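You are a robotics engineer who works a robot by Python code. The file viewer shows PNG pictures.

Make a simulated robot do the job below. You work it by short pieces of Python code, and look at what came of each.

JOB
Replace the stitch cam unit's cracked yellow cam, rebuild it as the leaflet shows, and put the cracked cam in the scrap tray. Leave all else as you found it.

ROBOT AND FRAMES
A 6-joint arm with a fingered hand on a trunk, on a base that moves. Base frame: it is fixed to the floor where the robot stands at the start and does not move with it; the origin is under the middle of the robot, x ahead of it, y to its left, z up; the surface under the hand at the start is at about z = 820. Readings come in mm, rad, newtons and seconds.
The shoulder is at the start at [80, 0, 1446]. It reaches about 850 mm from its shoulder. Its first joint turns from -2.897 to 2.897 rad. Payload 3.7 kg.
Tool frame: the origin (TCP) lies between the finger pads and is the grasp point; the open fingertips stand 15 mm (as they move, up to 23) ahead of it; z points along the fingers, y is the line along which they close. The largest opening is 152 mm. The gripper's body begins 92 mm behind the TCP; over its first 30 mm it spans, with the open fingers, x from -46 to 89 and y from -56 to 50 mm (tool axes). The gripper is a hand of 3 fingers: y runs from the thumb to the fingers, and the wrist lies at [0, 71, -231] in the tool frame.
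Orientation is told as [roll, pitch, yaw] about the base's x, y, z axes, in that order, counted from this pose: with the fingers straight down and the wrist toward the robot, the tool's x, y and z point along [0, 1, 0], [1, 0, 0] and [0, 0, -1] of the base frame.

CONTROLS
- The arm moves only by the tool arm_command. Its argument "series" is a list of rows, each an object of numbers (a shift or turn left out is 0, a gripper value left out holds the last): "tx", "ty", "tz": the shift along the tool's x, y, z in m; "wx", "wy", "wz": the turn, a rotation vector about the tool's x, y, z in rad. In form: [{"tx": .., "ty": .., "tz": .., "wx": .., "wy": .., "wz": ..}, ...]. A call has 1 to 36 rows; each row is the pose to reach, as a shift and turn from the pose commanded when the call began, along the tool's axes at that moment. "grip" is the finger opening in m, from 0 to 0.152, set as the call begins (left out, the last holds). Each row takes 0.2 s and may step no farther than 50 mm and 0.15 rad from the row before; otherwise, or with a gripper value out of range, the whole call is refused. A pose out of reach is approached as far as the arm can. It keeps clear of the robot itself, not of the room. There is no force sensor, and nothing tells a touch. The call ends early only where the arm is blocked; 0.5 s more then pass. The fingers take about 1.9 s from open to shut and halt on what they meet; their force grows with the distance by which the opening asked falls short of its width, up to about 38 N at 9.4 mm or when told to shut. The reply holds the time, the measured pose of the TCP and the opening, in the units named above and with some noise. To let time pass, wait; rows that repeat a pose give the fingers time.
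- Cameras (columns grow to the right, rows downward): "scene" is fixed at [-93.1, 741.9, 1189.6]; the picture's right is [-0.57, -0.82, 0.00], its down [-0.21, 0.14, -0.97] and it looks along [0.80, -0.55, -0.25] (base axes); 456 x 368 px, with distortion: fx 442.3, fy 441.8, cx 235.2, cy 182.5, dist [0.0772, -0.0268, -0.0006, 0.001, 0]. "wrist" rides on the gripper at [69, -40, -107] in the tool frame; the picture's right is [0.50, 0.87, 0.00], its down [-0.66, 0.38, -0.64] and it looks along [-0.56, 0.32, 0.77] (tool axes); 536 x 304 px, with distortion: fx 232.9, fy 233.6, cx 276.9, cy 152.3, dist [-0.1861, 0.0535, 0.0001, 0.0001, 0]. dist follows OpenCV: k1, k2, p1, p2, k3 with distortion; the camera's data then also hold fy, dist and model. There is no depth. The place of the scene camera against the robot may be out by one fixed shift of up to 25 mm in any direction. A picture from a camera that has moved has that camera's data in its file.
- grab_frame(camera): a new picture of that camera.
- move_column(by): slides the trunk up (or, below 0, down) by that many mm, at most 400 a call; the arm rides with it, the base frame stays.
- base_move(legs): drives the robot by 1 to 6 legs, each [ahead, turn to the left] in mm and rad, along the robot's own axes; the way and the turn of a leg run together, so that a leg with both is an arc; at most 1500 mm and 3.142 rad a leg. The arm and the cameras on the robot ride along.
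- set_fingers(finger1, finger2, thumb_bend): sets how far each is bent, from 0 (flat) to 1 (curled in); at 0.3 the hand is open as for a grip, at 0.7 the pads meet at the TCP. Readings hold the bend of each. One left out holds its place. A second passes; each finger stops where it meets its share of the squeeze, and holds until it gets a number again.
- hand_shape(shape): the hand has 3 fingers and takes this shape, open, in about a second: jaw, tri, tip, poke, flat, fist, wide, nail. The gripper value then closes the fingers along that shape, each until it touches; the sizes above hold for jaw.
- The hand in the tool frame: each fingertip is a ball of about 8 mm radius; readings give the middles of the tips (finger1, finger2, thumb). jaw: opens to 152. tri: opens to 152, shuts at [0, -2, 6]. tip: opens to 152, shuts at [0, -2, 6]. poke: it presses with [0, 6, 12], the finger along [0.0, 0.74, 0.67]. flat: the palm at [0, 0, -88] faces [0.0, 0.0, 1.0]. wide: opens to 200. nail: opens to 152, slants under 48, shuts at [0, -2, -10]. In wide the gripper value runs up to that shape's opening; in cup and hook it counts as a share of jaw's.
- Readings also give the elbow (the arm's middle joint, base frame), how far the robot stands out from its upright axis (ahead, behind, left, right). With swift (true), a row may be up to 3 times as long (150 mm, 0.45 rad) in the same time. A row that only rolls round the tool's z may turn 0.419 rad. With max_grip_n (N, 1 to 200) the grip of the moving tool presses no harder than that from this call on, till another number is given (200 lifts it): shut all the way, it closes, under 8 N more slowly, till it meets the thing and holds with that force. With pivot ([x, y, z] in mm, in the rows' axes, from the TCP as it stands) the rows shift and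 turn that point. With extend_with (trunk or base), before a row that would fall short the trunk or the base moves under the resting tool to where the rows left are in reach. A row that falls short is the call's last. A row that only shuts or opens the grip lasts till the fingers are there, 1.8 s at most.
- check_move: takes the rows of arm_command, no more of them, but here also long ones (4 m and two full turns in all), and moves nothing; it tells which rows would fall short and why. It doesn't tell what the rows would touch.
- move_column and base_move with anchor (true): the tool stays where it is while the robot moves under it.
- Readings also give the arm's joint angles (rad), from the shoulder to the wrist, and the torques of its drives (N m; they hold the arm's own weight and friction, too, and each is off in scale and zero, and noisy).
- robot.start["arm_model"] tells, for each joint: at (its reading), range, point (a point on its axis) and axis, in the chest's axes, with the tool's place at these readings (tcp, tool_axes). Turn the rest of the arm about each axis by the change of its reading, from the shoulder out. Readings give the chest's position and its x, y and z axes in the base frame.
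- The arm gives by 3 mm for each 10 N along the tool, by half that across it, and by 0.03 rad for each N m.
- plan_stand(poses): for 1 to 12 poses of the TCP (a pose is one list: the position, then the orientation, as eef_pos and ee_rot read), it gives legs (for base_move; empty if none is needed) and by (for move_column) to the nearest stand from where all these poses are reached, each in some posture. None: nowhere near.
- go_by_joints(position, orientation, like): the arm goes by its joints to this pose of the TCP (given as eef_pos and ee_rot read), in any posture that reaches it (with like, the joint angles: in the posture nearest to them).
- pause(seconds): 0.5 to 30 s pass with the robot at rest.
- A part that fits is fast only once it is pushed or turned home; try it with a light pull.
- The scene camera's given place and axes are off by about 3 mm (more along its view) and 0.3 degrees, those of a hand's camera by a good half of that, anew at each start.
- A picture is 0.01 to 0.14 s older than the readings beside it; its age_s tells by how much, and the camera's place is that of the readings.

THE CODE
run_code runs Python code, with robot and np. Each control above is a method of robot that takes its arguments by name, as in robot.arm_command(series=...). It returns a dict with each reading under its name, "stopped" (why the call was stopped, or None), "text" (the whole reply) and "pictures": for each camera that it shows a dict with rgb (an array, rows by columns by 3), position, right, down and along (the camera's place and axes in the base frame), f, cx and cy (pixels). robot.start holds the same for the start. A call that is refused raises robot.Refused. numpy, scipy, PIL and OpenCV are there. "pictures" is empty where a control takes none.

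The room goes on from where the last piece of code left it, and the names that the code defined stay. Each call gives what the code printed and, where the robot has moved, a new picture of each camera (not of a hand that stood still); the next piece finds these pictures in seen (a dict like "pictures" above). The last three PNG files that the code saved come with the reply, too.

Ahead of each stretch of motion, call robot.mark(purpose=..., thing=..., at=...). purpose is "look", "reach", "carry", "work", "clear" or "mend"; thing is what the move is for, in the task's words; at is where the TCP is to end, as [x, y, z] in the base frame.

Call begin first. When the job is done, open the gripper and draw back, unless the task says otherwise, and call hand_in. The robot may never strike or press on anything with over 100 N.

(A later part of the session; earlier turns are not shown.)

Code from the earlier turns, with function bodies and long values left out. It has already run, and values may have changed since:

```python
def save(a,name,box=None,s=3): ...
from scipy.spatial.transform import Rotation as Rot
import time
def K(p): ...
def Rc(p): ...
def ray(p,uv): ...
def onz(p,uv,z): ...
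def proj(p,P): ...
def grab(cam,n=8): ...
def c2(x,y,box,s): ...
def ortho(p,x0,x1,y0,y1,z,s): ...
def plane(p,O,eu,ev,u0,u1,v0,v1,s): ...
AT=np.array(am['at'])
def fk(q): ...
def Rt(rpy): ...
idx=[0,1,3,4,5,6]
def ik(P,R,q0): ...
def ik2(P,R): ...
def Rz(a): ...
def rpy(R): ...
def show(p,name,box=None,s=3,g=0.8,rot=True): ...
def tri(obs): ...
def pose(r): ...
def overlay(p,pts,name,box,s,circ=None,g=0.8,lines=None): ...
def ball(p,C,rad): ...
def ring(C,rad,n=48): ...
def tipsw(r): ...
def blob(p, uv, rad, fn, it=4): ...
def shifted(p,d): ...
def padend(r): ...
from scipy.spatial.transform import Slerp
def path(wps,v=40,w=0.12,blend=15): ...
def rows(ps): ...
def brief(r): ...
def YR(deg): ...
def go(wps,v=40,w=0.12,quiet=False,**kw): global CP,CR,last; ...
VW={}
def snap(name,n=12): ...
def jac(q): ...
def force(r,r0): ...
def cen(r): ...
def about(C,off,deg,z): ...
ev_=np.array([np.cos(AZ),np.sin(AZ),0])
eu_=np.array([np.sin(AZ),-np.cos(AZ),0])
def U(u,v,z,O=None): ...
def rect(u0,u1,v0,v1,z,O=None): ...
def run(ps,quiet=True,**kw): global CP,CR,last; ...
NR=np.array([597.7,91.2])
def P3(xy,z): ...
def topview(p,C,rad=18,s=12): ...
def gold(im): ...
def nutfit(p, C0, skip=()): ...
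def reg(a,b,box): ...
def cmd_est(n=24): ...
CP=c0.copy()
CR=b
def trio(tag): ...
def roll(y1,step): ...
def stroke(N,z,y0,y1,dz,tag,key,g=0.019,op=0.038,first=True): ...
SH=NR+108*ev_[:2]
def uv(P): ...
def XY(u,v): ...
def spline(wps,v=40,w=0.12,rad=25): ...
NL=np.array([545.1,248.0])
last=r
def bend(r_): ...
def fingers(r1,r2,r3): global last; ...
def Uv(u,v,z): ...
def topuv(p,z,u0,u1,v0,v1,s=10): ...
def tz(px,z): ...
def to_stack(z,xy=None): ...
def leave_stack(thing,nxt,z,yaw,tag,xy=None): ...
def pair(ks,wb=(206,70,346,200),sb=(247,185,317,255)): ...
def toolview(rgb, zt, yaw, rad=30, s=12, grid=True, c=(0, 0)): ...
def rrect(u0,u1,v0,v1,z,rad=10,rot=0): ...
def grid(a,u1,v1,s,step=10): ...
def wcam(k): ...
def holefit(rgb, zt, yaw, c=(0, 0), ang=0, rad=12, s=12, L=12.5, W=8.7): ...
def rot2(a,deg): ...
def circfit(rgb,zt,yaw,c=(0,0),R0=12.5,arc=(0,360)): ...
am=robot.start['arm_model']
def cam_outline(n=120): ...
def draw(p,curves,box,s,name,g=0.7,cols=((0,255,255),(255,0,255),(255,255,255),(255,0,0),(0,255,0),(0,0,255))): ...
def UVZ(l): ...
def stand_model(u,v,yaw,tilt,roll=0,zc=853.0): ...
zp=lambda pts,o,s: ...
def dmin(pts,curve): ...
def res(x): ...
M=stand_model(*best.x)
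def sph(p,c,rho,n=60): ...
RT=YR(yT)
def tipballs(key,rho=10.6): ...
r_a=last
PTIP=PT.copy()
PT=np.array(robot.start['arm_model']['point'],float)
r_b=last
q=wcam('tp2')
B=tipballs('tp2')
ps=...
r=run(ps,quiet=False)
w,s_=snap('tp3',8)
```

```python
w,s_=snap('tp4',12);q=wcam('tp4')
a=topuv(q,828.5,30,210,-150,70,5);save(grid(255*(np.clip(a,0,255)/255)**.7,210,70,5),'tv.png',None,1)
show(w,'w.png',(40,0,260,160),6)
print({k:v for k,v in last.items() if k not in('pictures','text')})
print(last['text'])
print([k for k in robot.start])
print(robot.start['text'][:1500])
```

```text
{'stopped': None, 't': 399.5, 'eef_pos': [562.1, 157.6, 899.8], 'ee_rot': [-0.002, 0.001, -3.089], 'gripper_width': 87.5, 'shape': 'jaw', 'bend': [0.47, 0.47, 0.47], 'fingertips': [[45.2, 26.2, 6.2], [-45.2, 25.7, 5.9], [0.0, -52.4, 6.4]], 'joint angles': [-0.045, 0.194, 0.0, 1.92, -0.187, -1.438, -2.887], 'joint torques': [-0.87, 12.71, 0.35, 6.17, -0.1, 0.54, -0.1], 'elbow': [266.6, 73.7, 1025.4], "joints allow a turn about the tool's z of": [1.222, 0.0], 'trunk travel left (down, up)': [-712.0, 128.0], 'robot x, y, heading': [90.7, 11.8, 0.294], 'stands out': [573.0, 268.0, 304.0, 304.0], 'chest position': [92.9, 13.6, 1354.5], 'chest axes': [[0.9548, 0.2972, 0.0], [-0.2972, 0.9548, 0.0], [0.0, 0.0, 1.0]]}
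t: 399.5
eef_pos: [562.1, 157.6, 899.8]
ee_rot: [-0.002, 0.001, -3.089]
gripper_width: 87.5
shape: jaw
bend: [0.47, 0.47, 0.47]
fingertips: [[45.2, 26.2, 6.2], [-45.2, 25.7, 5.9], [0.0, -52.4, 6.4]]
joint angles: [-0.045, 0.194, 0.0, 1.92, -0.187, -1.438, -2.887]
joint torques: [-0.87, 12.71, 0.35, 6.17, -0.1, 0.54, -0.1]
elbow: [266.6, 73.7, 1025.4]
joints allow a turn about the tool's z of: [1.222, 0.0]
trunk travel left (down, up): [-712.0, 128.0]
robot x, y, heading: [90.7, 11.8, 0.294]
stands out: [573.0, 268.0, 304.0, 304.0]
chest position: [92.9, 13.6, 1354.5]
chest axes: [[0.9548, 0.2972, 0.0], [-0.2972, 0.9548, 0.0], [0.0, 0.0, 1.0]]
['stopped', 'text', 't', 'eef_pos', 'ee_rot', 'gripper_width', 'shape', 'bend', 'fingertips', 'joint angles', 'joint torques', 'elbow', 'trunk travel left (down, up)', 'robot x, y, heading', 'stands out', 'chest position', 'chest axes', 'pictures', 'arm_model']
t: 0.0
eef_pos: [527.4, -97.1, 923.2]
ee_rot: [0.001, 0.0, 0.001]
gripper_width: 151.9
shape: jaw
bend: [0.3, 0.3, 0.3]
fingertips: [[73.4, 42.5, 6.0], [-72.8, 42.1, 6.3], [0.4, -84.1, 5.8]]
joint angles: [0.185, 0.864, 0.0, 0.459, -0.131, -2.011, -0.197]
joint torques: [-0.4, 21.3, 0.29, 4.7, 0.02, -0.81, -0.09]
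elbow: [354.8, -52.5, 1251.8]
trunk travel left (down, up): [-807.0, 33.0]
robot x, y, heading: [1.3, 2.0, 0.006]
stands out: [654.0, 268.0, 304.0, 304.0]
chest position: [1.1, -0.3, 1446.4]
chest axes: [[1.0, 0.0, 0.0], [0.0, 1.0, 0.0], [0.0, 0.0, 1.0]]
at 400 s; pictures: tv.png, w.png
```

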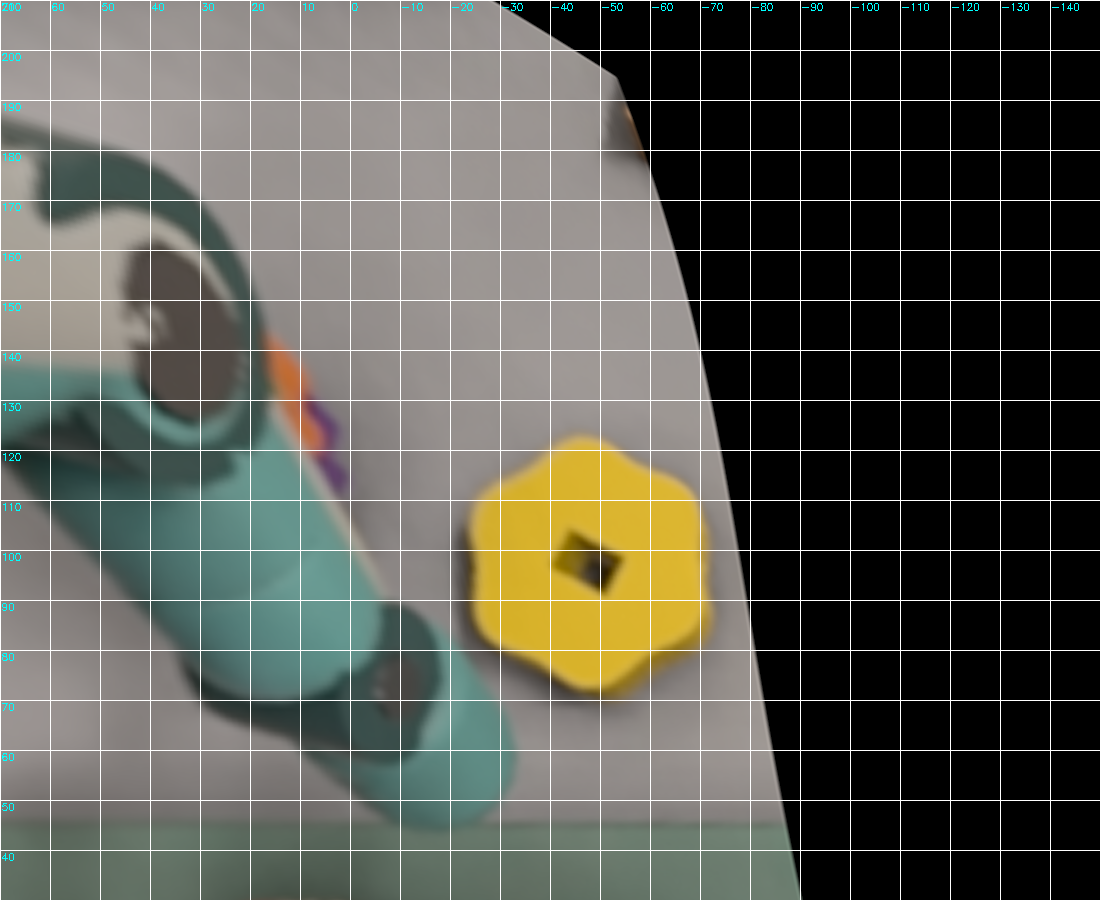

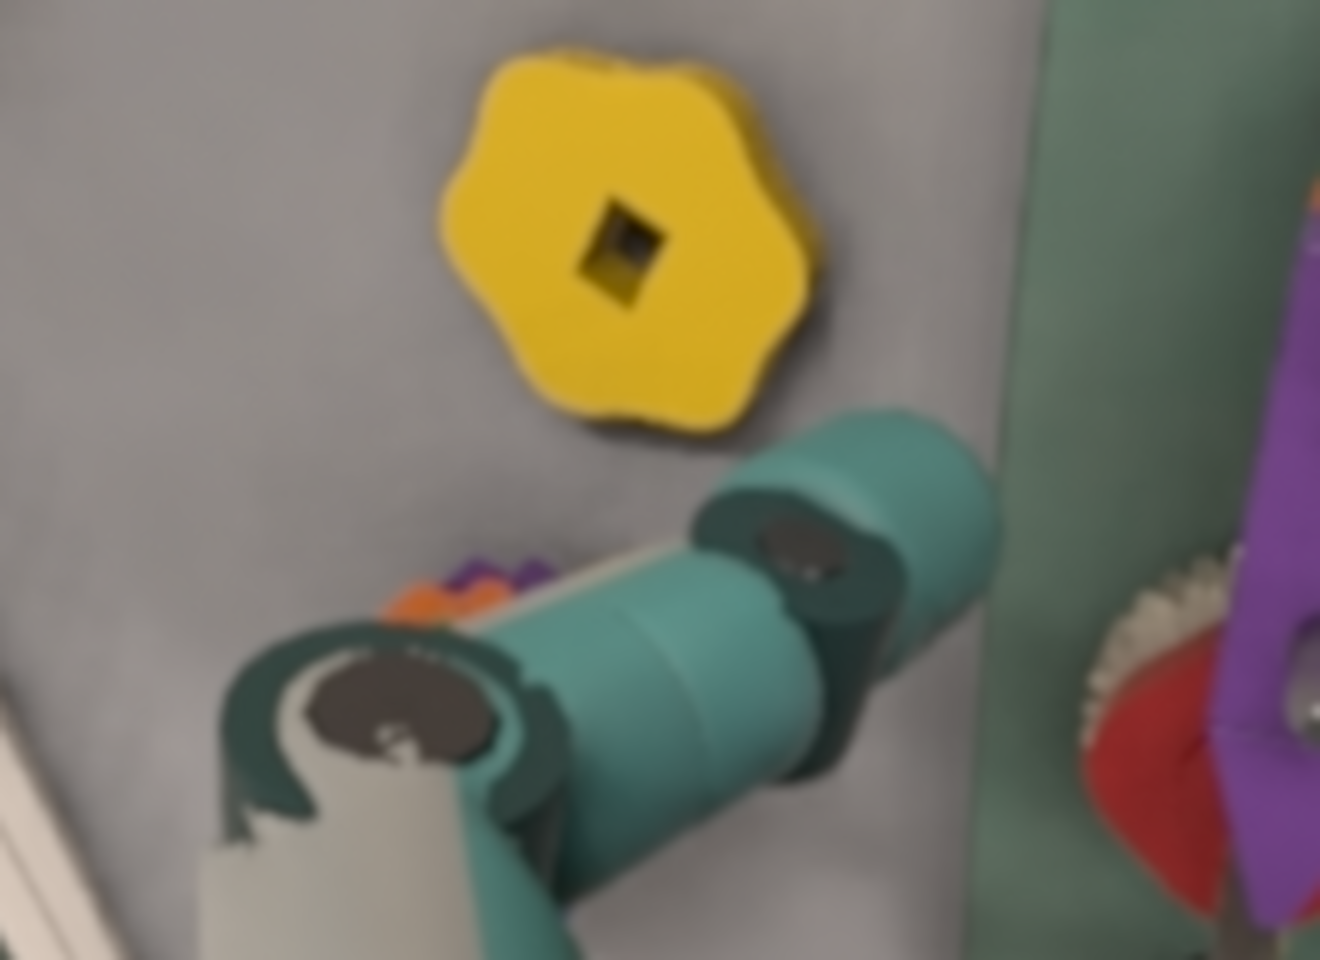

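```python
RNG=np.array(am['range']);LO=RNG[idx,0];HI=RNG[idx,1]
AXn=np.array([a/np.linalg.norm(a) if np.linalg.norm(a)>0 else a for a in np.array(am['axis'],float)]);TCP0=np.array(am['tcp']);TA0=np.array(am['tool_axes']).T
def rodr(a,t):
    K=np.array([[0,-a[2],a[1]],[a[2],0,-a[0]],[-a[1],a[0],0]]);return np.eye(3)+np.sin(t)*K+(1-np.cos(t))*K@K
def fk2(q6):
    q=np.zeros(7);q[idx]=q6;R=np.eye(3);t=np.zeros(3);pts=[];ax=[]
    for i in idx:
        pts.append(R@PT[i]+t);ax.append(R@AXn[i]);Ri=rodr(AXn[i],q[i]-AT[i]);t=R@(PT[i]-Ri@PT[i])+t;R=R@Ri
    return R@TCP0+t,R@TA0,np.array(pts),np.array(ax)
def ik(Pc,Rc_,q,n=40):
    q=q.copy()
    for _ in range(n):
        p,R,pts,ax=fk2(q);e=np.r_[(Pc-p)/300,Rot.from_matrix(Rc_@R.T).as_rotvec()]
        if np.linalg.norm(e)<1e-4: return q,True
        J=np.vstack([np.cross(ax,p-pts).T/300,ax.T]);dq=J.T@np.linalg.solve(J@J.T+1e-4*np.eye(6),e)
        q+=dq*min(1,0.4/np.abs(dq).max())
    return q,False
HD=np.arctan2(.2972,.9548)
def tochest(P,R,ch,hd=HD): Z=Rz(hd);return Z.T@(P-ch),Z.T@R
CH=np.array(last['chest position'])
qq=np.array(last['joint angles'])[idx];print(ik(*tochest(CP,CR,CH),qq),qq)
def HR(phi,roll,tilt=90):
    # tool z toward (u,v)-angle phi, tilted from straight down; roll 0 = thumb up (outward)
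    R0=YR(18.75+phi+180);a=np.radians(18.75+phi);axis=np.array([np.sin(a),-np.cos(a),0])
    return Rot.from_rotvec(axis*np.radians(tilt)).as_matrix()@R0@Rot.from_rotvec([0,0,np.radians(roll)]).as_matrix()
print(HR(0,0).round(2))
def sols(P,R,ch):
    out=[];Pc,Rc_=tochest(P,R,ch)
    for q4 in(-2.4,-.8,.8,2.4):
        for q5 in(-1,.6):
            for q6 in(-2,0,2):
                q,ok=ik(Pc,Rc_,np.array([0,.1,1.8,q4,q5,q6]),30)
                q=(q+np.pi)%(2*np.pi)-np.pi
                if ok and (q>LO).all() and (q<HI).all() and not any(np.abs(q-o).max()<.02 for o in out): out.append(q)
    return out
t0=time.time()
for back in (0,150):
  for cz in (1354,1250):
    ch=np.array([CH[0]-back*np.cos(HD),CH[1]-back*np.sin(HD),cz])
    print('back',back,'cz',cz)
    for roll in range(0,360,60):
        print('  ',roll,[s.round(2).tolist() for s in sols(P3(XY(-27,30),935),HR(0,roll),ch)])
print(time.time()-t0)
```

```text
(array([-0.05,  0.2 ,  1.91, -0.19, -1.44, -2.89]), True) [-0.04  0.19  1.92 -0.19 -1.44 -2.89]
[[ 0.32 -0.    0.95]
 [-0.95 -0.    0.32]
 [-0.   -1.   -0.  ]]
back 0 cz 1354
   0 []
   60 [[-0.62, -0.21, 1.47, -2.0, -1.36, -0.0]]
   120 [[-0.62, -0.28, 1.81, -1.24, -1.23, 0.34]]
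   180 [[-0.33, -0.37, 2.01, -0.32, -0.81, 0.42], [-0.33, -0.37, 2.01, 2.82, 0.81, -2.72]]
   240 [[0.03, -0.38, 1.88, 1.15, -0.72, -0.14]]
   300 [[0.03, -0.31, 1.55, 2.3, -0.94, -0.32], [0.04, -0.31, 1.55, -0.84, 0.94, 2.82]]
back 0 cz 1250
   0 [[-0.33, -0.35, 1.85, -2.83, -0.82, -0.42], [-0.33, -0.35, 1.85, 0.32, 0.82, 2.72]]
   60 [[-0.62, -0.29, 1.94, -1.89, -1.22, -0.38]]
   120 [[-0.62, -0.27, 2.2, -1.14, -1.38, -0.04]]
   180 [[-0.33, -0.32, 2.38, -0.24, -1.21, 0.28]]
   240 [[0.03, -0.38, 2.27, 0.84, -0.94, 0.31], [0.04, -0.38, 2.27, -2.3, 0.94, -2.83]]
   300 [[0.03, -0.39, 2.01, 2.01, -0.73, 0.11]]
back 150 cz 1354
   0 []
   60 [[-0.36, 0.2, 1.0, -2.14, -1.17, 0.17]]
   120 [[-0.36, 0.12, 1.4, -1.21, -0.98, 0.25]]
   180 [[-0.17, 0.06, 1.61, -0.16, -0.81, 0.21]]
   240 [[0.02, 0.06, 1.47, 1.11, -0.72, -0.08]]
   300 [[0.02, 0.14, 1.09, 2.32, -0.94, -0.34], [0.02, 0.14, 1.09, -0.82, 0.94, 2.8]]
back 150 cz 1250
   0 [[-0.17, 0.07, 1.45, 0.17, 0.76, 2.92]]
   60 [[-0.36, 0.1, 1.55, -1.91, -0.97, -0.28]]
   120 [[-0.36, 0.12, 1.8, -1.01, -1.16, -0.15]]
   180 [[-0.17, 0.11, 1.95, -0.12, -1.19, 0.14]]
   240 [[0.02, 0.07, 1.86, 0.81, -0.95, 0.35], [0.02, 0.07, 1.86, -2.33, 0.95, -2.79]]
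   300 [[0.02, 0.05, 1.61, 1.98, -0.7, 0.16], [0.02, 0.05, 1.61, -1.17, 0.7, -2.98]]
4.359065771102905
at 400 s; pictures: none, as the robot has not moved
```

```python
def chk(ps):
    c=robot.check_move(series=rows(ps));return c.get('would fall short')
pre=[(P3(CP[:2],970),CR),(P3(NL,970),YR(139))]
seq=pre+[(P3(XY(-40,57),975),HR(0,60+90*t,90*t)) for t in(.25,.5,.75,1)]+[(P3(XY(-60,57),950),HR(0,r_)) for r_ in(195,240)]+[(P3(XY(-60,57),918),HR(0,240)),(P3(XY(-26.5,57),918),HR(0,240)),(P3(XY(-26.5,57),980),HR(0,240))]+[(P3(XY(-26.5,57-57*(240-r_)/180),980),HR(0,r_)) for r_ in(195,150,105,60)]+[(P3(XY(-26.5,0),905),HR(0,60))]
print(chk(seq))
print(robot.check_move(series=rows(seq))['text'])
for cz in(1354,):
    q6=np.array(last['joint angles'])[idx]
    for P,R in seq:
        q6,ok=ik(*tochest(P,R,CH),q6);p,_,pts,_=fk2(q6);print(q6.round(2),ok,'elbow',pts[2].round(0),'wrist',pts[4].round(0))
```

```text
row 3, 7, 8, 9, 10, 11, 12, 13, 14, 15, 16 (row 3: joint 5 at its end (1 is at the shoulder); short by 7.0 mm and 0.07 rad; another posture of the arm reaches the last pose; with extend_with the robot looks for a place from which the rows are in reach)
would fall short: row 3, 7, 8, 9, 10, 11, 12, 13, 14, 15, 16 (row 3: joint 5 at its end (1 is at the shoulder); short by 7.0 mm and 0.07 rad; another posture of the arm reaches the last pose; with extend_with the robot looks for a place from which the rows are in reach)
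fingertips at the last pose, as now bent (base frame): [[543.0, 187.0, 852.0], [528.0, 229.0, 930.0], [558.0, 144.0, 930.0]]
[-0.05  0.3   2.06 -0.19 -1.68 -2.93] True elbow [ 215.    6. -315.] wrist [ 424.   16. -154.]
[-0.37  0.47  1.77 -0.75 -1.96 -2.15] True elbow [ 253.   67. -289.] wrist [ 464.  150. -154.]
[-0.5   0.22  2.11 -0.96 -2.03 -1.67] True elbow [ 175.   53. -325.] wrist [ 362.  156. -170.]
[-0.59  0.04  2.2  -0.95 -1.97 -0.99] True elbow [ 121.   27. -340.] wrist [ 309.  152. -204.]
[-0.65 -0.15  2.21 -0.85 -1.74 -0.25] True elbow [  66.  -11. -343.] wrist [ 263.  139. -251.]
[-0.67 -0.32  2.09 -0.85 -1.26  0.44] True elbow [  22.  -45. -335.] wrist [ 229.  117. -318.]
[-0.45 -0.45  2.1  -0.24 -0.77  0.64] True elbow [ -27.  -51. -322.] wrist [ 211.   63. -336.]
[-0.15 -0.48  1.99  1.03 -0.56  0.03] True elbow [ -44.  -19. -319.] wrist [ 212.   20. -369.]
[-0.15 -0.45  1.85  1.2  -0.51 -0.17] True elbow [ -37.  -18. -322.] wrist [ 212.   20. -401.]
[-0.13 -0.36  1.8   1.16 -0.55 -0.12] True elbow [  -7.  -11. -332.] wrist [ 245.   21. -401.]
[-0.13 -0.39  2.05  0.87 -0.67  0.22] True elbow [ -16.  -12. -329.] wrist [ 245.   21. -339.]
[-0.29 -0.37  2.17 -0.05 -0.9   0.4 ] True elbow [  -7.  -26. -331.] wrist [ 245.   50. -306.]
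[-0.5  -0.33  2.11 -0.77 -1.15  0.31] True elbow [  13.  -37. -334.] wrist [ 244.   89. -313.]
[-0.58 -0.3   1.93 -1.38 -1.26  0.09] True elbow [  24.  -37. -336.] wrist [ 243.  108. -356.]
[-0.49 -0.3   1.72 -2.   -1.18 -0.1 ] True elbow [  20.  -32. -336.] wrist [ 244.   87. -410.]
[-0.49 -0.21  1.34 -2.09 -1.31  0.18] True elbow [  48.  -17. -341.] wrist [ 244.   87. -485.]
at 400 s; pictures: scene, wrist
```

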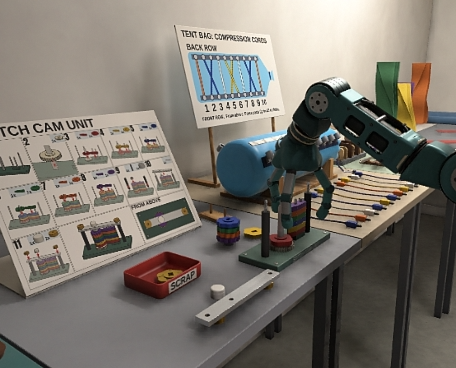

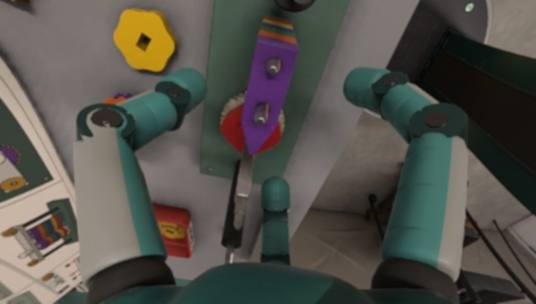

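```python
for dz in (60,120):
    seq=[(P3(NL,965),YR(139))]+[(P3(XY(-50*t,57),965),HR(0,60+120*t,90*t)) for t in(.25,.5,.75,1)]+[(P3(XY(-50,57),940),HR(0,r_)) for r_ in(210,240)]+[(P3(XY(-45,57),918),HR(0,240)),(P3(XY(-26.5,57),918),HR(0,240)),(P3(XY(-26.5,57),980),HR(0,240))]+[(P3(XY(-26.5,57-57*(240-r_)/180),980),HR(0,r_)) for r_ in(195,150,105,60)]+[(P3(XY(-26.5,0),905),HR(0,60)),(P3(XY(-55,0),905),HR(0,60)),(P3(XY(-55,0),970),HR(0,60,70)),(P3(XY(-20,0),975),HR(0,60,35)),(P3(XY(0,0),970),HR(0,60,0))]
    seq=[(P-[0,0,dz],R) for P,R in seq]
    print(dz,chk(seq[:10]),'|',chk([(CP,YR(139)),(P3(XY(-26.5,0),980-dz),HR(0,60))]+seq[13:9:-1]+seq[9:10]),'|',chk([(CP,YR(139))]+seq[:13:-1]))
    q6=np.array(last['joint angles'])[idx]
    for P,R in seq:
        q6,ok=ik(*tochest(P,R,CH),q6);p,_,pts,_=fk2(q6);print(q6.round(2),ok,'elbow',pts[2].round(0),'wrist',pts[4].round(0))
```

```text
60 row 5, 6, 7, 8, 9, 10 (row 5: the arm would meet the robot's body; short by 3.0 mm and 0.157 rad; another posture of the arm reaches the last pose; with extend_with the robot looks for a place from which the rows are in reach) | row 6, 7 (row 6: the arm would meet the robot's body; short by 5.0 mm and 0.349 rad; another posture of the arm reaches the last pose; with extend_with the robot looks for a place from which the rows are in reach) | None
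[-0.37  0.39  1.64 -0.71 -1.81 -2.  ] True elbow [ 231.   59. -302.] wrist [ 464.  150. -219.]
[-0.46  0.21  1.84 -0.85 -1.91 -1.35] True elbow [ 176.   47. -326.] wrist [ 398.  157. -236.]
[-0.52  0.02  1.98 -0.74 -1.89 -0.6 ] True elbow [ 117.   21. -340.] wrist [ 336.  146. -261.]
[-0.55 -0.2   2.05 -0.55 -1.53  0.14] True elbow [  50.  -18. -341.] wrist [ 273.  119. -305.]
[-0.53 -0.39  1.9  -0.55 -0.79  0.75] True elbow [  -4.  -49. -329.] wrist [ 220.   82. -379.]
[-0.32 -0.4   1.78  0.22 -0.41  0.38] True elbow [ -16.  -32. -328.] wrist [ 221.   46. -413.]
[-0.14 -0.39  1.66  1.43 -0.49 -0.43] True elbow [ -16.  -14. -329.] wrist [ 222.   21. -439.]
[-0.14 -0.35  1.54  1.57 -0.48 -0.6 ] True elbow [  -2.  -12. -333.] wrist [ 227.   21. -461.]
[-0.13 -0.3   1.51  1.54 -0.5  -0.57] True elbow [  14.   -8. -337.] wrist [ 245.   21. -461.]
[-0.13 -0.36  1.81  1.14 -0.55 -0.11] True elbow [  -8.  -11. -331.] wrist [ 245.   21. -399.]
[-0.29 -0.37  1.94 -0.07 -0.67  0.42] True elbow [  -6.  -26. -331.] wrist [ 245.   50. -366.]
[-0.5  -0.32  1.88 -0.86 -1.    0.5 ] True elbow [  14.  -36. -335.] wrist [ 244.   89. -373.]
[-0.58 -0.27  1.67 -1.45 -1.22  0.32] True elbow [  33.  -31. -338.] wrist [ 243.  108. -416.]
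[-0.49 -0.23  1.42 -2.07 -1.28  0.12] True elbow [  40.  -21. -340.] wrist [ 244.   87. -470.]
[-0.49 -0.06  0.89 -2.14 -1.46  0.43] True elbow [  94.    7. -343.] wrist [ 244.   87. -545.]
[-0.57 -0.13  0.96 -2.08 -1.51  0.4 ] True elbow [  72.   -5. -343.] wrist [ 215.   86. -545.]
[-0.56 -0.38  1.82 -1.68 -1.14 -0.46] True elbow [   1.  -49. -330.] wrist [ 217.   86. -399.]
[-0.35 -0.1   2.08 -0.9  -1.3  -1.63] True elbow [  81.    1. -343.] wrist [ 320.   89. -271.]
[-0.24  0.35  1.72 -0.67 -1.77 -2.12] True elbow [ 226.   35. -309.] wrist [ 465.   92. -214.]
120 row 6 (row 6: the arm would meet the robot's body; short by 24.0 mm and 5.655 rad; another posture of the arm reaches the last pose; with extend_with the robot looks for a place from which the rows are in reach) | row 7 (row 7: the arm can't take that pose from this posture; short by 1.0 mm and 0.576 rad; another posture of the arm reaches the last pose; with extend_with the robot looks for a place from which the rows are in reach) | row 5, 6 (row 5: the arm is stretched; short by 7.0 mm and 0.035 rad; the last pose is in reach with the trunk moved by -100.0 mm; with extend_with the robot looks for a place from which the rows are in reach)
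[-0.37  0.35  1.47 -0.69 -1.64 -1.87] True elbow [ 220.   54. -309.] wrist [ 464.  150. -279.]
[-0.46  0.17  1.66 -0.8  -1.76 -1.18] True elbow [ 164.   41. -330.] wrist [ 398.  157. -296.]
[-0.52 -0.01  1.79 -0.7  -1.72 -0.44] True elbow [ 108.   16. -342.] wrist [ 336.  146. -321.]
[-0.55 -0.21  1.82 -0.57 -1.34  0.26] True elbow [  49.  -19. -341.] wrist [ 273.  119. -365.]
[-0.53 -0.34  1.63 -0.7  -0.61  0.95] True elbow [  11.  -40. -334.] wrist [ 220.   82. -439.]
[-0.32 -0.33  1.48  0.47 -0.19  0.13] True elbow [   8.  -24. -335.] wrist [ 221.   46. -473.]
[-0.14 -0.29  1.33  1.86 -0.5  -0.93] True elbow [  16.   -9. -337.] wrist [ 222.   21. -499.]
[-0.14 -0.23  1.18  2.01 -0.54 -1.1 ] True elbow [  36.   -6. -340.] wrist [ 227.   21. -521.]
[-0.13 -0.18  1.14  1.98 -0.55 -1.07] True elbow [  53.   -3. -342.] wrist [ 245.   21. -521.]
[-0.13 -0.3   1.52  1.53 -0.5  -0.55] True elbow [  14.   -9. -336.] wrist [ 245.   21. -459.]
[-0.29 -0.32  1.67 -0.1  -0.45  0.46] True elbow [   8.  -22. -335.] wrist [ 245.   50. -426.]
[-0.5  -0.28  1.61 -0.99 -0.86  0.72] True elbow [  28.  -29. -338.] wrist [ 244.   89. -433.]
[-0.58 -0.19  1.36 -1.54 -1.2   0.57] True elbow [  54.  -17. -342.] wrist [ 243.  108. -476.]
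[-0.49 -0.11  1.02 -2.13 -1.42  0.36] True elbow [  79.   -1. -343.] wrist [ 244.   87. -530.]
[-0.49  0.2   0.22 -2.16 -1.69  0.77] False elbow [ 170.   48. -328.] wrist [ 237.   83. -581.]
[-0.57  0.16  0.22 -2.08 -1.74  0.79] False elbow [ 155.   48. -331.] wrist [ 211.   83. -587.]
[-0.56  0.79 -1.06 -1.99 -1.73  1.2 ] True elbow [ 306.  142. -216.] wrist [ 217.   86. -459.]
[-0.35  1.24 -1.4  -2.2  -1.21  0.74] True elbow [393. 116. -79.] wrist [ 320.   89. -331.]
[-0.24  1.42 -1.09 -1.46 -0.66 -0.54] True elbow [413.  80. -15.] wrist [ 465.   92. -274.]
at 400 s; pictures: scene, wrist
```

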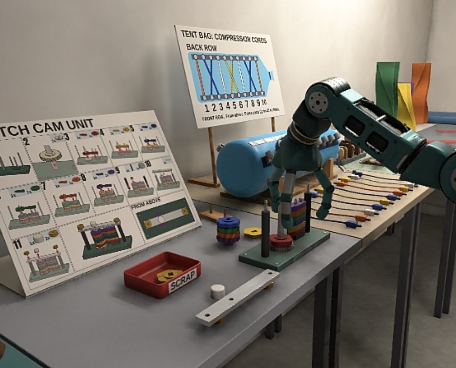

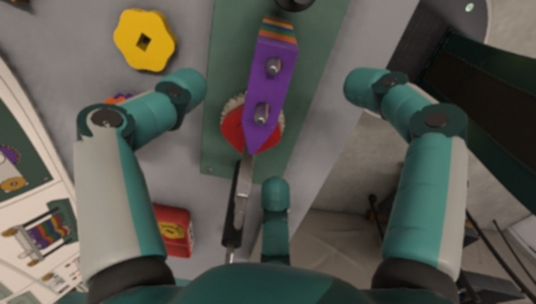

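```python
def at(N,phi,back,z):
    a=np.radians(phi);return P3(N-back*(np.cos(a)*eu_[:2]+np.sin(a)*ev_[:2]),z)
def dense(seq,P0,R0,n=4):
    out=[]
    for P,R in seq:
        sl=Slerp([0,1],Rot.from_matrix([R0,R]))
        out+=[(P0+(P-P0)*t,sl(t).as_matrix()) for t in np.arange(1,n+1)/n];P0,R0=P,R
    return out
for dz,ph in ((0,-30),(0,-45),(50,-30)):
    seq=[(P3(NL,950),YR(139+ph))]+[(at(NL,ph,50*t,965),HR(ph,90+ph+(90-ph)*t if False else 60+120*t,90*t)) for t in(.25,.5,.75,1)]+[(at(NL,ph,50,940),HR(ph,r_)) for r_ in(210,240)]+[(at(NL,ph,50,918),HR(ph,240)),(at(NL,ph,26.5,918),HR(ph,240)),(at(NL,ph,26.5,975),HR(ph,240))]
    seq+=[(at(NL+(SH-NL)*t,ph*(1-t**2),26.5,978),HR(ph*(1-t**2),240-180*t)) for t in(.25,.5,.75,1)]+[(at(SH,0,26.5,905),HR(0,60)),(at(SH,0,50,905),HR(0,60)),(at(SH,0,50,960),HR(0,60,80)),(P3(XY(-20,0),975),HR(0,60,35)),(P3(XY(0,0),970),HR(0,60,0))]
    seq=[(P-[0,0,dz],R) for P,R in seq]
    print(dz,ph,chk(seq[:10]),'|',chk([(CP,YR(139)),(P3(XY(-26.5,0),980-dz),HR(0,60))]+seq[13:9:-1]+seq[9:10]),'|',chk([(CP,YR(139))]+seq[:13:-1]))
    q6=np.array(last['joint angles'])[idx]
    for P,R in seq:
        q6,ok=ik(*tochest(P,R,CH),q6);p,_,pts,_=fk2(q6);print(q6.round(2),ok,'elbow',pts[2].round(0),'wrist',pts[4].round(0))
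```

```text
0 -30 row 1, 2, 3, 4, 5, 6, 7, 8, 9, 10 (row 1: joint 5 at its end (1 is at the shoulder); short by 22.0 mm and 0.262 rad; another posture of the arm reaches the last pose; with extend_with the robot looks for a place from which the rows are in reach) | row 6, 7 (row 6: joint 6 at its end (1 is at the shoulder); short by 6.0 mm and 2.374 rad; another posture of the arm reaches the last pose; with extend_with the robot looks for a place from which the rows are in reach) | row 4, 5 (row 4: the arm would meet the robot's body; short by 9.0 mm and 0.209 rad; another posture of the arm reaches the last pose; with extend_with the robot looks for a place from which the rows are in reach)
[-0.36  0.54  1.56 -0.83 -2.17 -1.7 ] True elbow [ 271.   73. -275.] wrist [ 499.  160. -174.]
[-0.5   0.45  1.71 -1.   -2.36 -1.1 ] True elbow [ 238.   86. -292.] wrist [ 447.  200. -176.]
[-0.62  0.32  1.83 -0.86 -2.38 -0.26] True elbow [ 193.   82. -313.] wrist [ 387.  221. -201.]
[-0.76  0.14  1.91 -0.72 -2.1   0.58] True elbow [ 139.   57. -333.] wrist [ 319.  229. -245.]
[-0.91 -0.04  1.84 -0.86 -1.59  1.29] True elbow [  93.   16. -342.] wrist [ 255.  223. -319.]
[-0.88 -0.15  1.81 -0.86 -1.15  1.78] True elbow [  71.  -11. -343.] wrist [ 238.  192. -353.]
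[-0.86 -0.21  1.77 -1.11 -0.78  2.4 ] True elbow [  55.  -29. -341.] wrist [ 226.  170. -379.]
[-0.86 -0.2   1.68 -1.19 -0.75  2.51] True elbow [  58.  -25. -341.] wrist [ 226.  170. -401.]
[-0.76 -0.18  1.66 -1.15 -0.66  2.44] True elbow [  60.  -19. -342.] wrist [ 246.  158. -401.]
[-0.76 -0.2   1.9  -0.93 -0.77  2.16] True elbow [  55.  -24. -341.] wrist [ 246.  158. -344.]
[-0.76 -0.13  1.96 -0.75 -1.33  1.34] True elbow [  74.   -6. -343.] wrist [ 264.  174. -308.]
[-0.76 -0.08  1.89 -0.99 -1.67  0.7 ] True elbow [  85.    5. -343.] wrist [ 275.  186. -315.]
[-0.73 -0.15  1.79 -1.41 -1.63  0.14] True elbow [  68.  -11. -343.] wrist [ 264.  165. -358.]
[-0.49 -0.3   1.71 -2.   -1.18 -0.09] True elbow [  20.  -32. -336.] wrist [ 244.   87. -412.]
[-0.49 -0.21  1.34 -2.09 -1.31  0.18] True elbow [  48.  -17. -341.] wrist [ 244.   87. -485.]
[-0.55 -0.26  1.38 -2.06 -1.37  0.16] True elbow [  33.  -29. -339.] wrist [ 220.   86. -485.]
[-0.56 -0.38  1.86 -1.81 -1.16 -0.33] True elbow [  -1.  -50. -330.] wrist [ 218.   86. -389.]
[-0.35 -0.03  2.25 -0.86 -1.45 -1.82] True elbow [ 105.    9. -342.] wrist [ 320.   89. -211.]
[-0.24  0.43  1.84 -0.71 -1.92 -2.26] True elbow [ 249.   40. -296.] wrist [ 465.   92. -154.]
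0 -45 row 1, 2, 3, 4, 5, 6, 7, 8, 9, 10 (row 1: joint 5 at its end (1 is at the shoulder); short by 33.0 mm and 0.489 rad; another posture of the arm reaches the last pose; with extend_with the robot looks for a place from which the rows are in reach) | row 6, 7 (row 6: joint 6 at its end (1 is at the shoulder); short by 6.0 mm and 2.217 rad; another posture of the arm reaches the last pose; with extend_with the robot looks for a place from which the rows are in reach) | row 4, 5 (row 4: the arm would meet the robot's body; short by 9.0 mm and 0.209 rad; another posture of the arm reaches the last pose; with extend_with the robot looks for a place from which the rows are in reach)
[-0.35  0.58  1.47 -0.81 -2.3  -1.48] True elbow [ 285.   74. -265.] wrist [ 518.  158. -174.]
[-0.49  0.54  1.55 -0.93 -2.5  -0.83] True elbow [ 261.   96. -275.] wrist [ 477.  210. -176.]
[-0.62  0.44  1.62 -0.75 -2.48  0.07] True elbow [ 224.  103. -294.] wrist [ 425.  246. -201.]
[-0.77  0.31  1.67 -0.68 -2.2   0.85] True elbow [ 178.   95. -315.] wrist [ 361.  271. -245.]
[-0.91  0.17  1.57 -0.89 -1.76  1.5 ] True elbow [ 137.   74. -330.] wrist [ 298.  283. -319.]
[-0.92  0.07  1.58 -0.95 -1.38  1.99] True elbow [ 115.   47. -338.] wrist [ 274.  257. -353.]
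[-0.93 -0.    1.56 -1.21 -1.09  2.56] True elbow [ 101.   28. -341.] wrist [ 256.  238. -379.]
[-0.93  0.01  1.46 -1.25 -1.06  2.65] True elbow [ 103.   31. -341.] wrist [ 256.  238. -401.]
[-0.86  0.01  1.47 -1.24 -0.99  2.62] True elbow [ 104.   28. -341.] wrist [ 273.  222. -401.]
[-0.86 -0.01  1.71 -1.12 -1.07  2.38] True elbow [ 100.   23. -342.] wrist [ 273.  222. -344.]
[-0.82  0.05  1.77 -0.86 -1.53  1.55] True elbow [ 115.   38. -339.] wrist [ 295.  229. -308.]
[-0.8   0.06  1.73 -1.01 -1.85  0.84] True elbow [ 119.   40. -338.] wrist [ 303.  228. -315.]
[-0.77 -0.06  1.71 -1.42 -1.77  0.16] True elbow [  89.    9. -343.] wrist [ 279.  192. -358.]
[-0.49 -0.3   1.71 -2.   -1.18 -0.09] True elbow [  20.  -32. -336.] wrist [ 244.   87. -412.]
[-0.49 -0.21  1.34 -2.09 -1.31  0.18] True elbow [  48.  -17. -341.] wrist [ 244.   87. -485.]
[-0.55 -0.26  1.38 -2.06 -1.37  0.16] True elbow [  33.  -29. -339.] wrist [ 220.   86. -485.]
[-0.56 -0.38  1.86 -1.81 -1.16 -0.33] True elbow [  -1.  -50. -330.] wrist [ 218.   86. -389.]
[-0.35 -0.03  2.25 -0.86 -1.45 -1.82] True elbow [ 105.    9. -342.] wrist [ 320.   89. -211.]
[-0.24  0.43  1.84 -0.71 -1.92 -2.26] True elbow [ 249.   40. -296.] wrist [ 465.   92. -154.]
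50 -30 row 1, 2, 3, 4, 5, 6, 7, 8, 9, 10 (row 1: joint 5 at its end (1 is at the shoulder); short by 7.0 mm and 0.105 rad; another posture of the arm reaches the last pose; with extend_with the robot looks for a place from which the rows are in reach) | row 6, 7 (row 6: joint 6 at its end (1 is at the shoulder); short by 5.0 mm and 2.234 rad; another posture of the arm reaches the last pose; with extend_with the robot looks for a place from which the rows are in reach) | None
[-0.36  0.49  1.44 -0.76 -2.06 -1.56] True elbow [ 259.   68. -284.] wrist [ 499.  160. -224.]
[-0.5   0.4   1.59 -0.88 -2.26 -0.92] True elbow [ 224.   79. -301.] wrist [ 447.  200. -226.]
[-0.62  0.27  1.7  -0.75 -2.26 -0.09] True elbow [ 180.   72. -320.] wrist [ 387.  221. -251.]
[-0.76  0.1   1.76 -0.66 -1.96  0.71] True elbow [ 131.   49. -336.] wrist [ 319.  229. -295.]
[-0.91 -0.04  1.65 -0.86 -1.47  1.44] True elbow [  93.   17. -342.] wrist [ 255.  223. -369.]
[-0.88 -0.13  1.6  -0.94 -1.03  1.95] True elbow [  75.   -6. -343.] wrist [ 238.  192. -403.]
[-0.86 -0.18  1.55 -1.3  -0.71  2.66] True elbow [  63.  -19. -342.] wrist [ 226.  170. -429.]
[-0.86 -0.15  1.43 -1.4  -0.7   2.79] True elbow [  69.  -13. -343.] wrist [ 226.  170. -451.]
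[-0.76 -0.13  1.42 -1.41 -0.6   2.76] True elbow [  72.   -8. -343.] wrist [ 246.  158. -451.]
[-0.76 -0.19  1.69 -1.12 -0.67  2.4 ] True elbow [  59.  -20. -342.] wrist [ 246.  158. -394.]
[-0.76 -0.13  1.78 -0.8  -1.19  1.48] True elbow [  72.   -7. -343.] wrist [ 264.  174. -358.]
[-0.76 -0.08  1.7  -0.98 -1.56  0.86] True elbow [  84.    4. -343.] wrist [ 275.  186. -365.]
[-0.73 -0.13  1.58 -1.4  -1.6   0.32] True elbow [  74.   -6. -343.] wrist [ 264.  165. -408.]
[-0.49 -0.24  1.47 -2.06 -1.26  0.09] True elbow [  37.  -23. -340.] wrist [ 244.   87. -462.]
[-0.49 -0.09  0.98 -2.13 -1.43  0.38] True elbow [  83.    2. -343.] wrist [ 244.   87. -535.]
[-0.55 -0.15  1.04 -2.09 -1.48  0.36] True elbow [  66.   -9. -343.] wrist [ 220.   86. -535.]
[-0.56 -0.34  1.63 -1.89 -1.21 -0.14] True elbow [  12.  -42. -334.] wrist [ 218.   86. -439.]
[-0.35 -0.09  2.11 -0.89 -1.32 -1.66] True elbow [  84.    2. -343.] wrist [ 320.   89. -261.]
[-0.24  0.36  1.74 -0.68 -1.79 -2.15] True elbow [ 229.   36. -307.] wrist [ 465.   92. -204.]
at 400 s; pictures: scene, wrist
```

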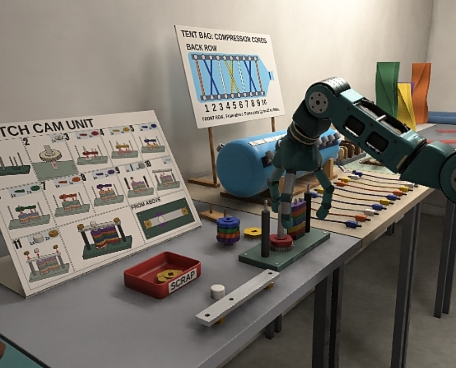

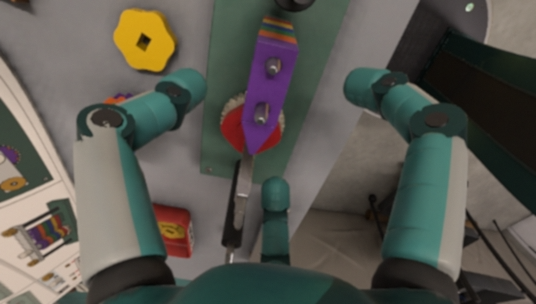

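```python
def tobase(q6,ch=None):
    ch=CH if ch is None else ch
    p,R,pts,_=fk2(q6);Z=Rz(HD);return Z@p+ch,Z@R,pts
def track(seq,q6,ch=None,show_=True):
    ch=CH if ch is None else ch
    for P,R in seq:
        q6,ok=ik(*tochest(P,R,ch),q6);p,_,pts,_=fk2(q6)
        if show_: print(uv(P).round(0),round(P[2]),q6.round(2),ok and (q6>LO).all() and (q6<HI).all(),'elbow',pts[2].round(0),'wrist',pts[4].round(0))
    return q6
print(uv(NR),uv(NL))
for ph in (20,30):
    print('phi',ph)
    print([s.round(2).tolist() for s in sols(at(NR,ph,55,918),HR(ph,240),CH)])
    qa=track([(P3(NR,945),YR(141+ph)),(P3(NR,968),YR(141+ph))],np.array(last['joint angles'])[idx])
    qb=[s for s in sols(at(NR,ph,55,935),HR(ph,240),CH) if s[4]<0][0]
    for t in np.linspace(0,1,9):
        P,R,pts=tobase(qa+(qb-qa)*t);print('  j',uv(P).round(0),round(P[2]),'tilt',round(np.degrees(np.arccos(-R[2,2]))),pts[2].round(0))
    seq=[(at(NR,ph,55,918),HR(ph,240)),(at(NR,ph,26.5,918),HR(ph,240)),(at(NR,ph,26.5,970),HR(ph,240))]
    seq+=[(at(NR+(SH-NR)*t,ph*(1-t),26.5-40*np.sin(np.pi*t),970+12*np.sin(np.pi*t)),HR(ph*(1-t),240-180*t)) for t in np.arange(1,9)/8]+[(at(SH,0,26.5,905),HR(0,60)),(at(SH,0,50,905),HR(0,60))]
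    track(seq,qb)
```

```text
[  -0. -108.] [ 0.59 57.39]
phi 20
[[0.92, 0.02, 1.45, 1.19, -1.87, -0.63]]
[  -0. -108.] 945 [ 0.09  0.32  1.91 -0.34 -1.61 -2.72] True elbow [ 221.  -13. -312.] wrist [ 448.  -34. -179.]
[  -0. -108.] 968 [ 0.09  0.36  1.95 -0.34 -1.68 -2.75] True elbow [ 232.  -14. -307.] wrist [ 448.  -34. -156.]
code116:17: RuntimeWarning: invalid value encountered in arccos
  P,R,pts=tobase(qa+(qb-qa)*t);print('  j',uv(P).round(0),round(P[2]),'tilt',round(np.degrees(np.arccos(-R[2,2]))),pts[2].round(0))
Traceback (most recent call last):
  File "code116", line 17, in <module>
    P,R,pts=tobase(qa+(qb-qa)*t);print('  j',uv(P).round(0),round(P[2]),'tilt',round(np.degrees(np.arccos(-R[2,2]))),pts[2].round(0))
                                                                               ~~~~~^^^^^^^^^^^^^^^^^^^^^^^^^^^^^^^^
ValueError: cannot convert float NaN to integer
at 400 s; pictures: none, as the robot has not moved
```

```python
def tiltof(R): return round(np.degrees(np.arccos(np.clip(-R[2,2],-1,1))))
for ph in (0,10,20):
    print('phi',ph)
    qa=track([(P3(NR,945),YR(141+ph)),(P3(NR,968),YR(141+ph))],np.array(last['joint angles'])[idx])
    qb=[s for s in sols(at(NR,ph,55,935),HR(ph,240),CH) if s[4]<0][0]
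    for t in np.linspace(0,1,9):
        P,R,pts=tobase(qa+(qb-qa)*t);print('  j',uv(P).round(0),round(P[2]),'tilt',tiltof(R),pts[2].round(0))
    seq=[(at(NR,ph,55,918),HR(ph,240)),(at(NR,ph,26.5,918),HR(ph,240)),(at(NR,ph,26.5,970),HR(ph,240))]
    seq+=[(at(NR+(SH-NR)*t,ph*(1-t),26.5-40*np.sin(np.pi*t),970+12*np.sin(np.pi*t)),HR(ph*(1-t),240-180*t)) for t in np.arange(1,9)/8]+[(at(SH,0,26.5,905),HR(0,60)),(at(SH,0,50,905),HR(0,60))]
    track(seq,qb)
```

```text
phi 0
[  -0. -108.] 945 [ 0.04  0.37  1.84 -0.55 -1.72 -2.43] True elbow [ 235.   -7. -306.] wrist [ 466.  -17. -179.]
[  -0. -108.] 968 [ 0.04  0.4   1.88 -0.56 -1.79 -2.47] True elbow [ 245.   -7. -301.] wrist [ 466.  -17. -156.]
  j [  -0. -108.] 968 tilt 0 [ 245.   -7. -301.]
  j [ -2. -88.] 929 tilt 16 [ 218.  -19. -313.]
  j [ -7. -65.] 906 tilt 32 [ 190.  -26. -324.]
  j [-11. -46.] 898 tilt 47 [ 161.  -27. -332.]
  j [-13. -37.] 902 tilt 62 [ 132.  -23. -338.]
  j [-16. -40.] 913 tilt 75 [ 105.  -14. -342.]
  j [-23. -56.] 926 tilt 85 [  79.    0. -343.]
  j [-35. -80.] 934 tilt 90 [  57.   19. -342.]
  j [ -55. -108.] 935 tilt 90 [  39.   41. -338.]
[ -55. -108.] 918 [ 0.8  -0.26  1.73  1.25 -1.42 -0.48] True elbow [  42.   39. -339.] wrist [ 221. -144. -401.]
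[ -27. -108.] 918 [ 0.7  -0.2   1.68  1.26 -1.34 -0.44] True elbow [  53.   22. -341.] wrist [ 250. -144. -401.]
[ -27. -108.] 970 [ 0.7  -0.22  1.9   1.22 -1.4  -0.25] True elbow [  48.   27. -341.] wrist [ 250. -144. -349.]
[-11. -94.] 975 [ 0.54 -0.24  2.01  0.9  -1.24 -0.33] True elbow [  39.   25. -340.] wrist [ 264. -112. -324.]
[  2. -81.] 978 [ 0.36 -0.26  2.08  0.52 -1.08 -0.33] True elbow [  30.   18. -339.] wrist [ 276.  -73. -308.]
[ 10. -67.] 981 [ 0.15 -0.26  2.1   0.07 -0.96 -0.25] True elbow [  25.    9. -339.] wrist [ 284.  -32. -303.]
[ 14. -54.] 982 [-0.04 -0.27  2.08 -0.43 -0.91 -0.13] True elbow [  23.   -2. -338.] wrist [ 286.    8. -311.]
[ 10. -40.] 981 [-0.21 -0.27  2.   -0.91 -0.94 -0.03] True elbow [  23.  -12. -338.] wrist [ 282.   42. -330.]
[  2. -27.] 978 [-0.34 -0.28  1.9  -1.34 -1.01  0.03] True elbow [  24.  -20. -338.] wrist [ 273.   67. -358.]
[-11. -13.] 975 [-0.43 -0.28  1.79 -1.7  -1.11  0.01] True elbow [  24.  -26. -337.] wrist [ 259.   82. -389.]
[-26.   0.] 970 [-0.49 -0.29  1.68 -2.01 -1.19 -0.06] True elbow [  22.  -31. -337.] wrist [ 244.   87. -420.]
[-26.  -0.] 905 [-0.49 -0.21  1.34 -2.09 -1.31  0.18] True elbow [  48.  -17. -341.] wrist [ 244.   87. -485.]
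[-50.   0.] 905 [-0.55 -0.26  1.38 -2.06 -1.37  0.16] True elbow [  33.  -29. -339.] wrist [ 220.   86. -485.]
phi 10
[  -0. -108.] 945 [ 0.07  0.34  1.88 -0.45 -1.66 -2.57] True elbow [ 227.  -10. -310.] wrist [ 456.  -25. -179.]
[  -0. -108.] 968 [ 0.07  0.38  1.92 -0.46 -1.73 -2.61] True elbow [ 238.  -10. -304.] wrist [ 456.  -25. -156.]
  j [  -0. -108.] 968 tilt 0 [ 238.  -10. -304.]
  j [ -7. -88.] 932 tilt 16 [ 217.  -23. -314.]
  j [-14. -67.] 912 tilt 33 [ 194.  -32. -322.]
  j [-19. -52.] 906 tilt 48 [ 170.  -35. -329.]
  j [-22. -46.] 910 tilt 62 [ 147.  -35. -335.]
  j [-24. -52.] 919 tilt 74 [ 125.  -30. -339.]
  j [-29. -69.] 928 tilt 83 [ 105.  -20. -342.]
  j [-38. -92.] 934 tilt 89 [  87.   -7. -343.]
  j [ -54. -118.] 935 tilt 90 [  72.    9. -343.]
[ -54. -118.] 918 [ 0.89 -0.13  1.61  1.23 -1.68 -0.55] True elbow [  74.    7. -343.] wrist [ 237. -193. -401.]
[ -26. -113.] 918 [ 0.79 -0.09  1.57  1.24 -1.59 -0.52] True elbow [  84.   -4. -343.] wrist [ 265. -187. -401.]
[ -26. -113.] 970 [ 0.79 -0.1   1.79  1.25 -1.65 -0.33] True elbow [  79.    0. -343.] wrist [ 265. -187. -349.]
[-11. -96.] 975 [ 0.65 -0.16  1.93  0.99 -1.45 -0.47] True elbow [  65.   12. -343.] wrist [ 274. -148. -324.]
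[  2. -81.] 978 [ 0.47 -0.21  2.04  0.67 -1.22 -0.54] True elbow [  48.   16. -341.] wrist [ 281. -103. -308.]
[ 10. -66.] 981 [ 0.27 -0.25  2.09  0.27 -1.   -0.51] True elbow [  32.   13. -340.] wrist [ 285.  -56. -303.]
[ 13. -53.] 982 [ 0.05 -0.27  2.08 -0.25 -0.85 -0.35] True elbow [  22.    3. -338.] wrist [ 284.  -11. -311.]
[ 10. -40.] 981 [-0.14 -0.29  2.02 -0.82 -0.84 -0.13] True elbow [  18.   -9. -337.] wrist [ 279.   27. -330.]
[  2. -27.] 978 [-0.29 -0.29  1.92 -1.32 -0.93  0.01] True elbow [  18.  -19. -337.] wrist [ 270.   57. -358.]
[-11. -14.] 975 [-0.41 -0.29  1.8  -1.7  -1.07  0.02] True elbow [  20.  -26. -337.] wrist [ 258.   77. -389.]
[-26.   0.] 970 [-0.49 -0.29  1.68 -2.01 -1.19 -0.06] True elbow [  22.  -31. -337.] wrist [ 244.   87. -420.]
[-26.  -0.] 905 [-0.49 -0.21  1.34 -2.09 -1.31  0.18] True elbow [  48.  -17. -341.] wrist [ 244.   87. -485.]
[-50.   0.] 905 [-0.55 -0.26  1.38 -2.06 -1.37  0.16] True elbow [  33.  -29. -339.] wrist [ 220.   86. -485.]
phi 20
[  -0. -108.] 945 [ 0.09  0.32  1.91 -0.34 -1.61 -2.72] True elbow [ 221.  -13. -312.] wrist [ 448.  -34. -179.]
[  -0. -108.] 968 [ 0.09  0.36  1.95 -0.34 -1.68 -2.75] True elbow [ 232.  -14. -307.] wrist [ 448.  -34. -156.]
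  j [  -0. -108.] 968 tilt 0 [ 232.  -14. -307.]
  j [-11. -86.] 936 tilt 17 [ 217.  -27. -313.]
  j [-19. -66.] 919 tilt 34 [ 200.  -37. -319.]
  j [-24. -53.] 915 tilt 50 [ 183.  -44. -324.]
  j [-26. -50.] 919 tilt 63 [ 165.  -47. -329.]
  j [-27. -59.] 927 tilt 75 [ 148.  -47. -333.]
  j [-30. -77.] 933 tilt 83 [ 132.  -45. -336.]
  j [ -38. -101.] 936 tilt 88 [ 117.  -39. -339.]
  j [ -52. -127.] 935 tilt 90 [ 103.  -31. -341.]
[ -52. -127.] 918 [ 0.92  0.02  1.45  1.19 -1.87 -0.63] True elbow [ 105.  -33. -340.] wrist [ 262. -237. -401.]
[ -25. -117.] 918 [ 0.83  0.05  1.42  1.21 -1.78 -0.6 ] True elbow [ 115.  -38. -339.] wrist [ 288. -227. -401.]
[ -25. -117.] 970 [ 0.83  0.03  1.64  1.26 -1.85 -0.4 ] True elbow [ 110.  -33. -340.] wrist [ 288. -227. -349.]
[-11. -98.] 975 [ 0.71 -0.06  1.84  1.04 -1.63 -0.58] True elbow [  91.   -9. -343.] wrist [ 290. -182. -324.]
[  2. -81.] 978 [ 0.56 -0.14  1.98  0.77 -1.36 -0.7 ] True elbow [  68.    7. -343.] wrist [ 290. -131. -308.]
[ 10. -65.] 981 [ 0.36 -0.21  2.06  0.43 -1.07 -0.72] True elbow [  44.   14. -341.] wrist [ 288.  -80. -303.]
[ 13. -52.] 982 [ 0.15 -0.27  2.07 -0.06 -0.83 -0.58] True elbow [  24.    8. -338.] wrist [ 284.  -30. -311.]
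[ 10. -39.] 981 [-0.06 -0.3   2.02 -0.71 -0.74 -0.27] True elbow [  14.   -4. -337.] wrist [ 277.   13. -330.]
[  2. -27.] 978 [-0.25 -0.31  1.93 -1.3  -0.84 -0.02] True elbow [  13.  -17. -336.] wrist [ 268.   47. -358.]
[-11. -14.] 975 [-0.39 -0.3   1.8  -1.71 -1.02  0.03] True elbow [  17.  -26. -336.] wrist [ 257.   72. -389.]
[-26.   0.] 970 [-0.49 -0.29  1.68 -2.01 -1.19 -0.06] True elbow [  22.  -31. -337.] wrist [ 244.   87. -420.]
[-26.  -0.] 905 [-0.49 -0.21  1.34 -2.09 -1.31  0.18] True elbow [  48.  -17. -341.] wrist [ 244.   87. -485.]
[-50.   0.] 905 [-0.55 -0.26  1.38 -2.06 -1.37  0.16] True elbow [  33.  -29. -339.] wrist [ 220.   86. -485.]
at 400 s; pictures: none, as the robot has not moved
```

```python
SP4=XY(97.5,-47.5);PS=111;RS=YR(PS)
robot.mark(purpose='mend',thing='new yellow cam',at=P3(SP4,835).tolist())
ps=spline([(P3(CP[:2],964),RT,26),(P3(XY(60,-43),964),YR(145),30),(P3(SP4,950),YR(124),25),(P3(SP4,900),RS,25),(P3(SP4,868),RS,16)],w=0.2,rad=18)
print(len(ps),chk(ps))
Rp=[CR]+[R for P,R in ps];print(max(Rot.from_matrix(a.T@b).magnitude() for a,b in zip(Rp,Rp[1:])))
```

```text
12 None
0.19718547215476076
at 400 s; pictures: scene, wrist
```

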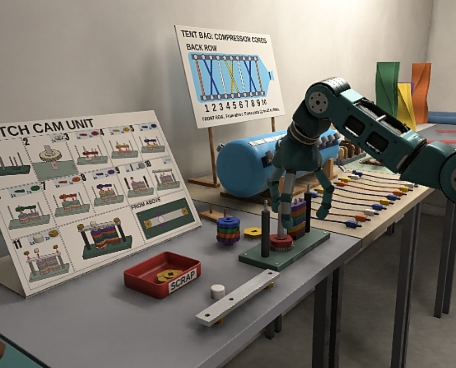

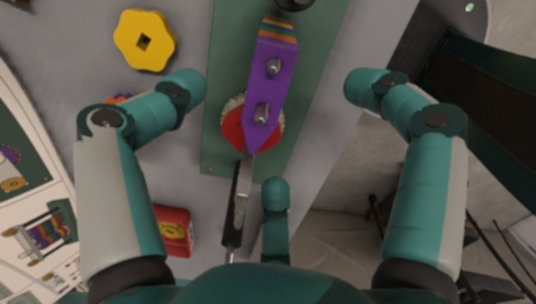

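```python
ps=spline([(P3(CP[:2],965),RT,26),(P3(XY(60,-43),965),YR(148),30),(P3(SP4,952),YR(126),25),(P3(SP4,900),RS,25),(P3(SP4,866),RS,16)],w=0.14,rad=15)
r=run(ps,quiet=False)
w,s_=snap('hN3',12)
zt=865-828.5
h,f=holefit(w['rgb'],zt,141,c=(0,0),ang=0);print(h,f)
save(toolview(w['rgb'],zt,141,rad=35,s=10),'tv.png',None,1)
show(s_,'s.png',(215,160,335,280),8)
```

```text
t 403.4 stop None eef [668.2, 179.0, 864.5] err [-2.38 -0.83 -1.5 ] rot [0.006, -0.001, 1.938] w 87.5 
  tips [[45.2, 26.2, 6.2], [-45.2, 25.7, 5.9], [0.0, -52.4, 6.4]] 
  tq [-0.25, 20.69, 0.48, 5.11, -0.31, -0.16, -0.08] q [-0.112, 0.74, 0.0, 0.848, -0.698, -1.618, -1.552]
[-0.02  1.07  2.71] -9.12885274670843
at 403 s; pictures: scene, wrist, tv.png, s.png
```

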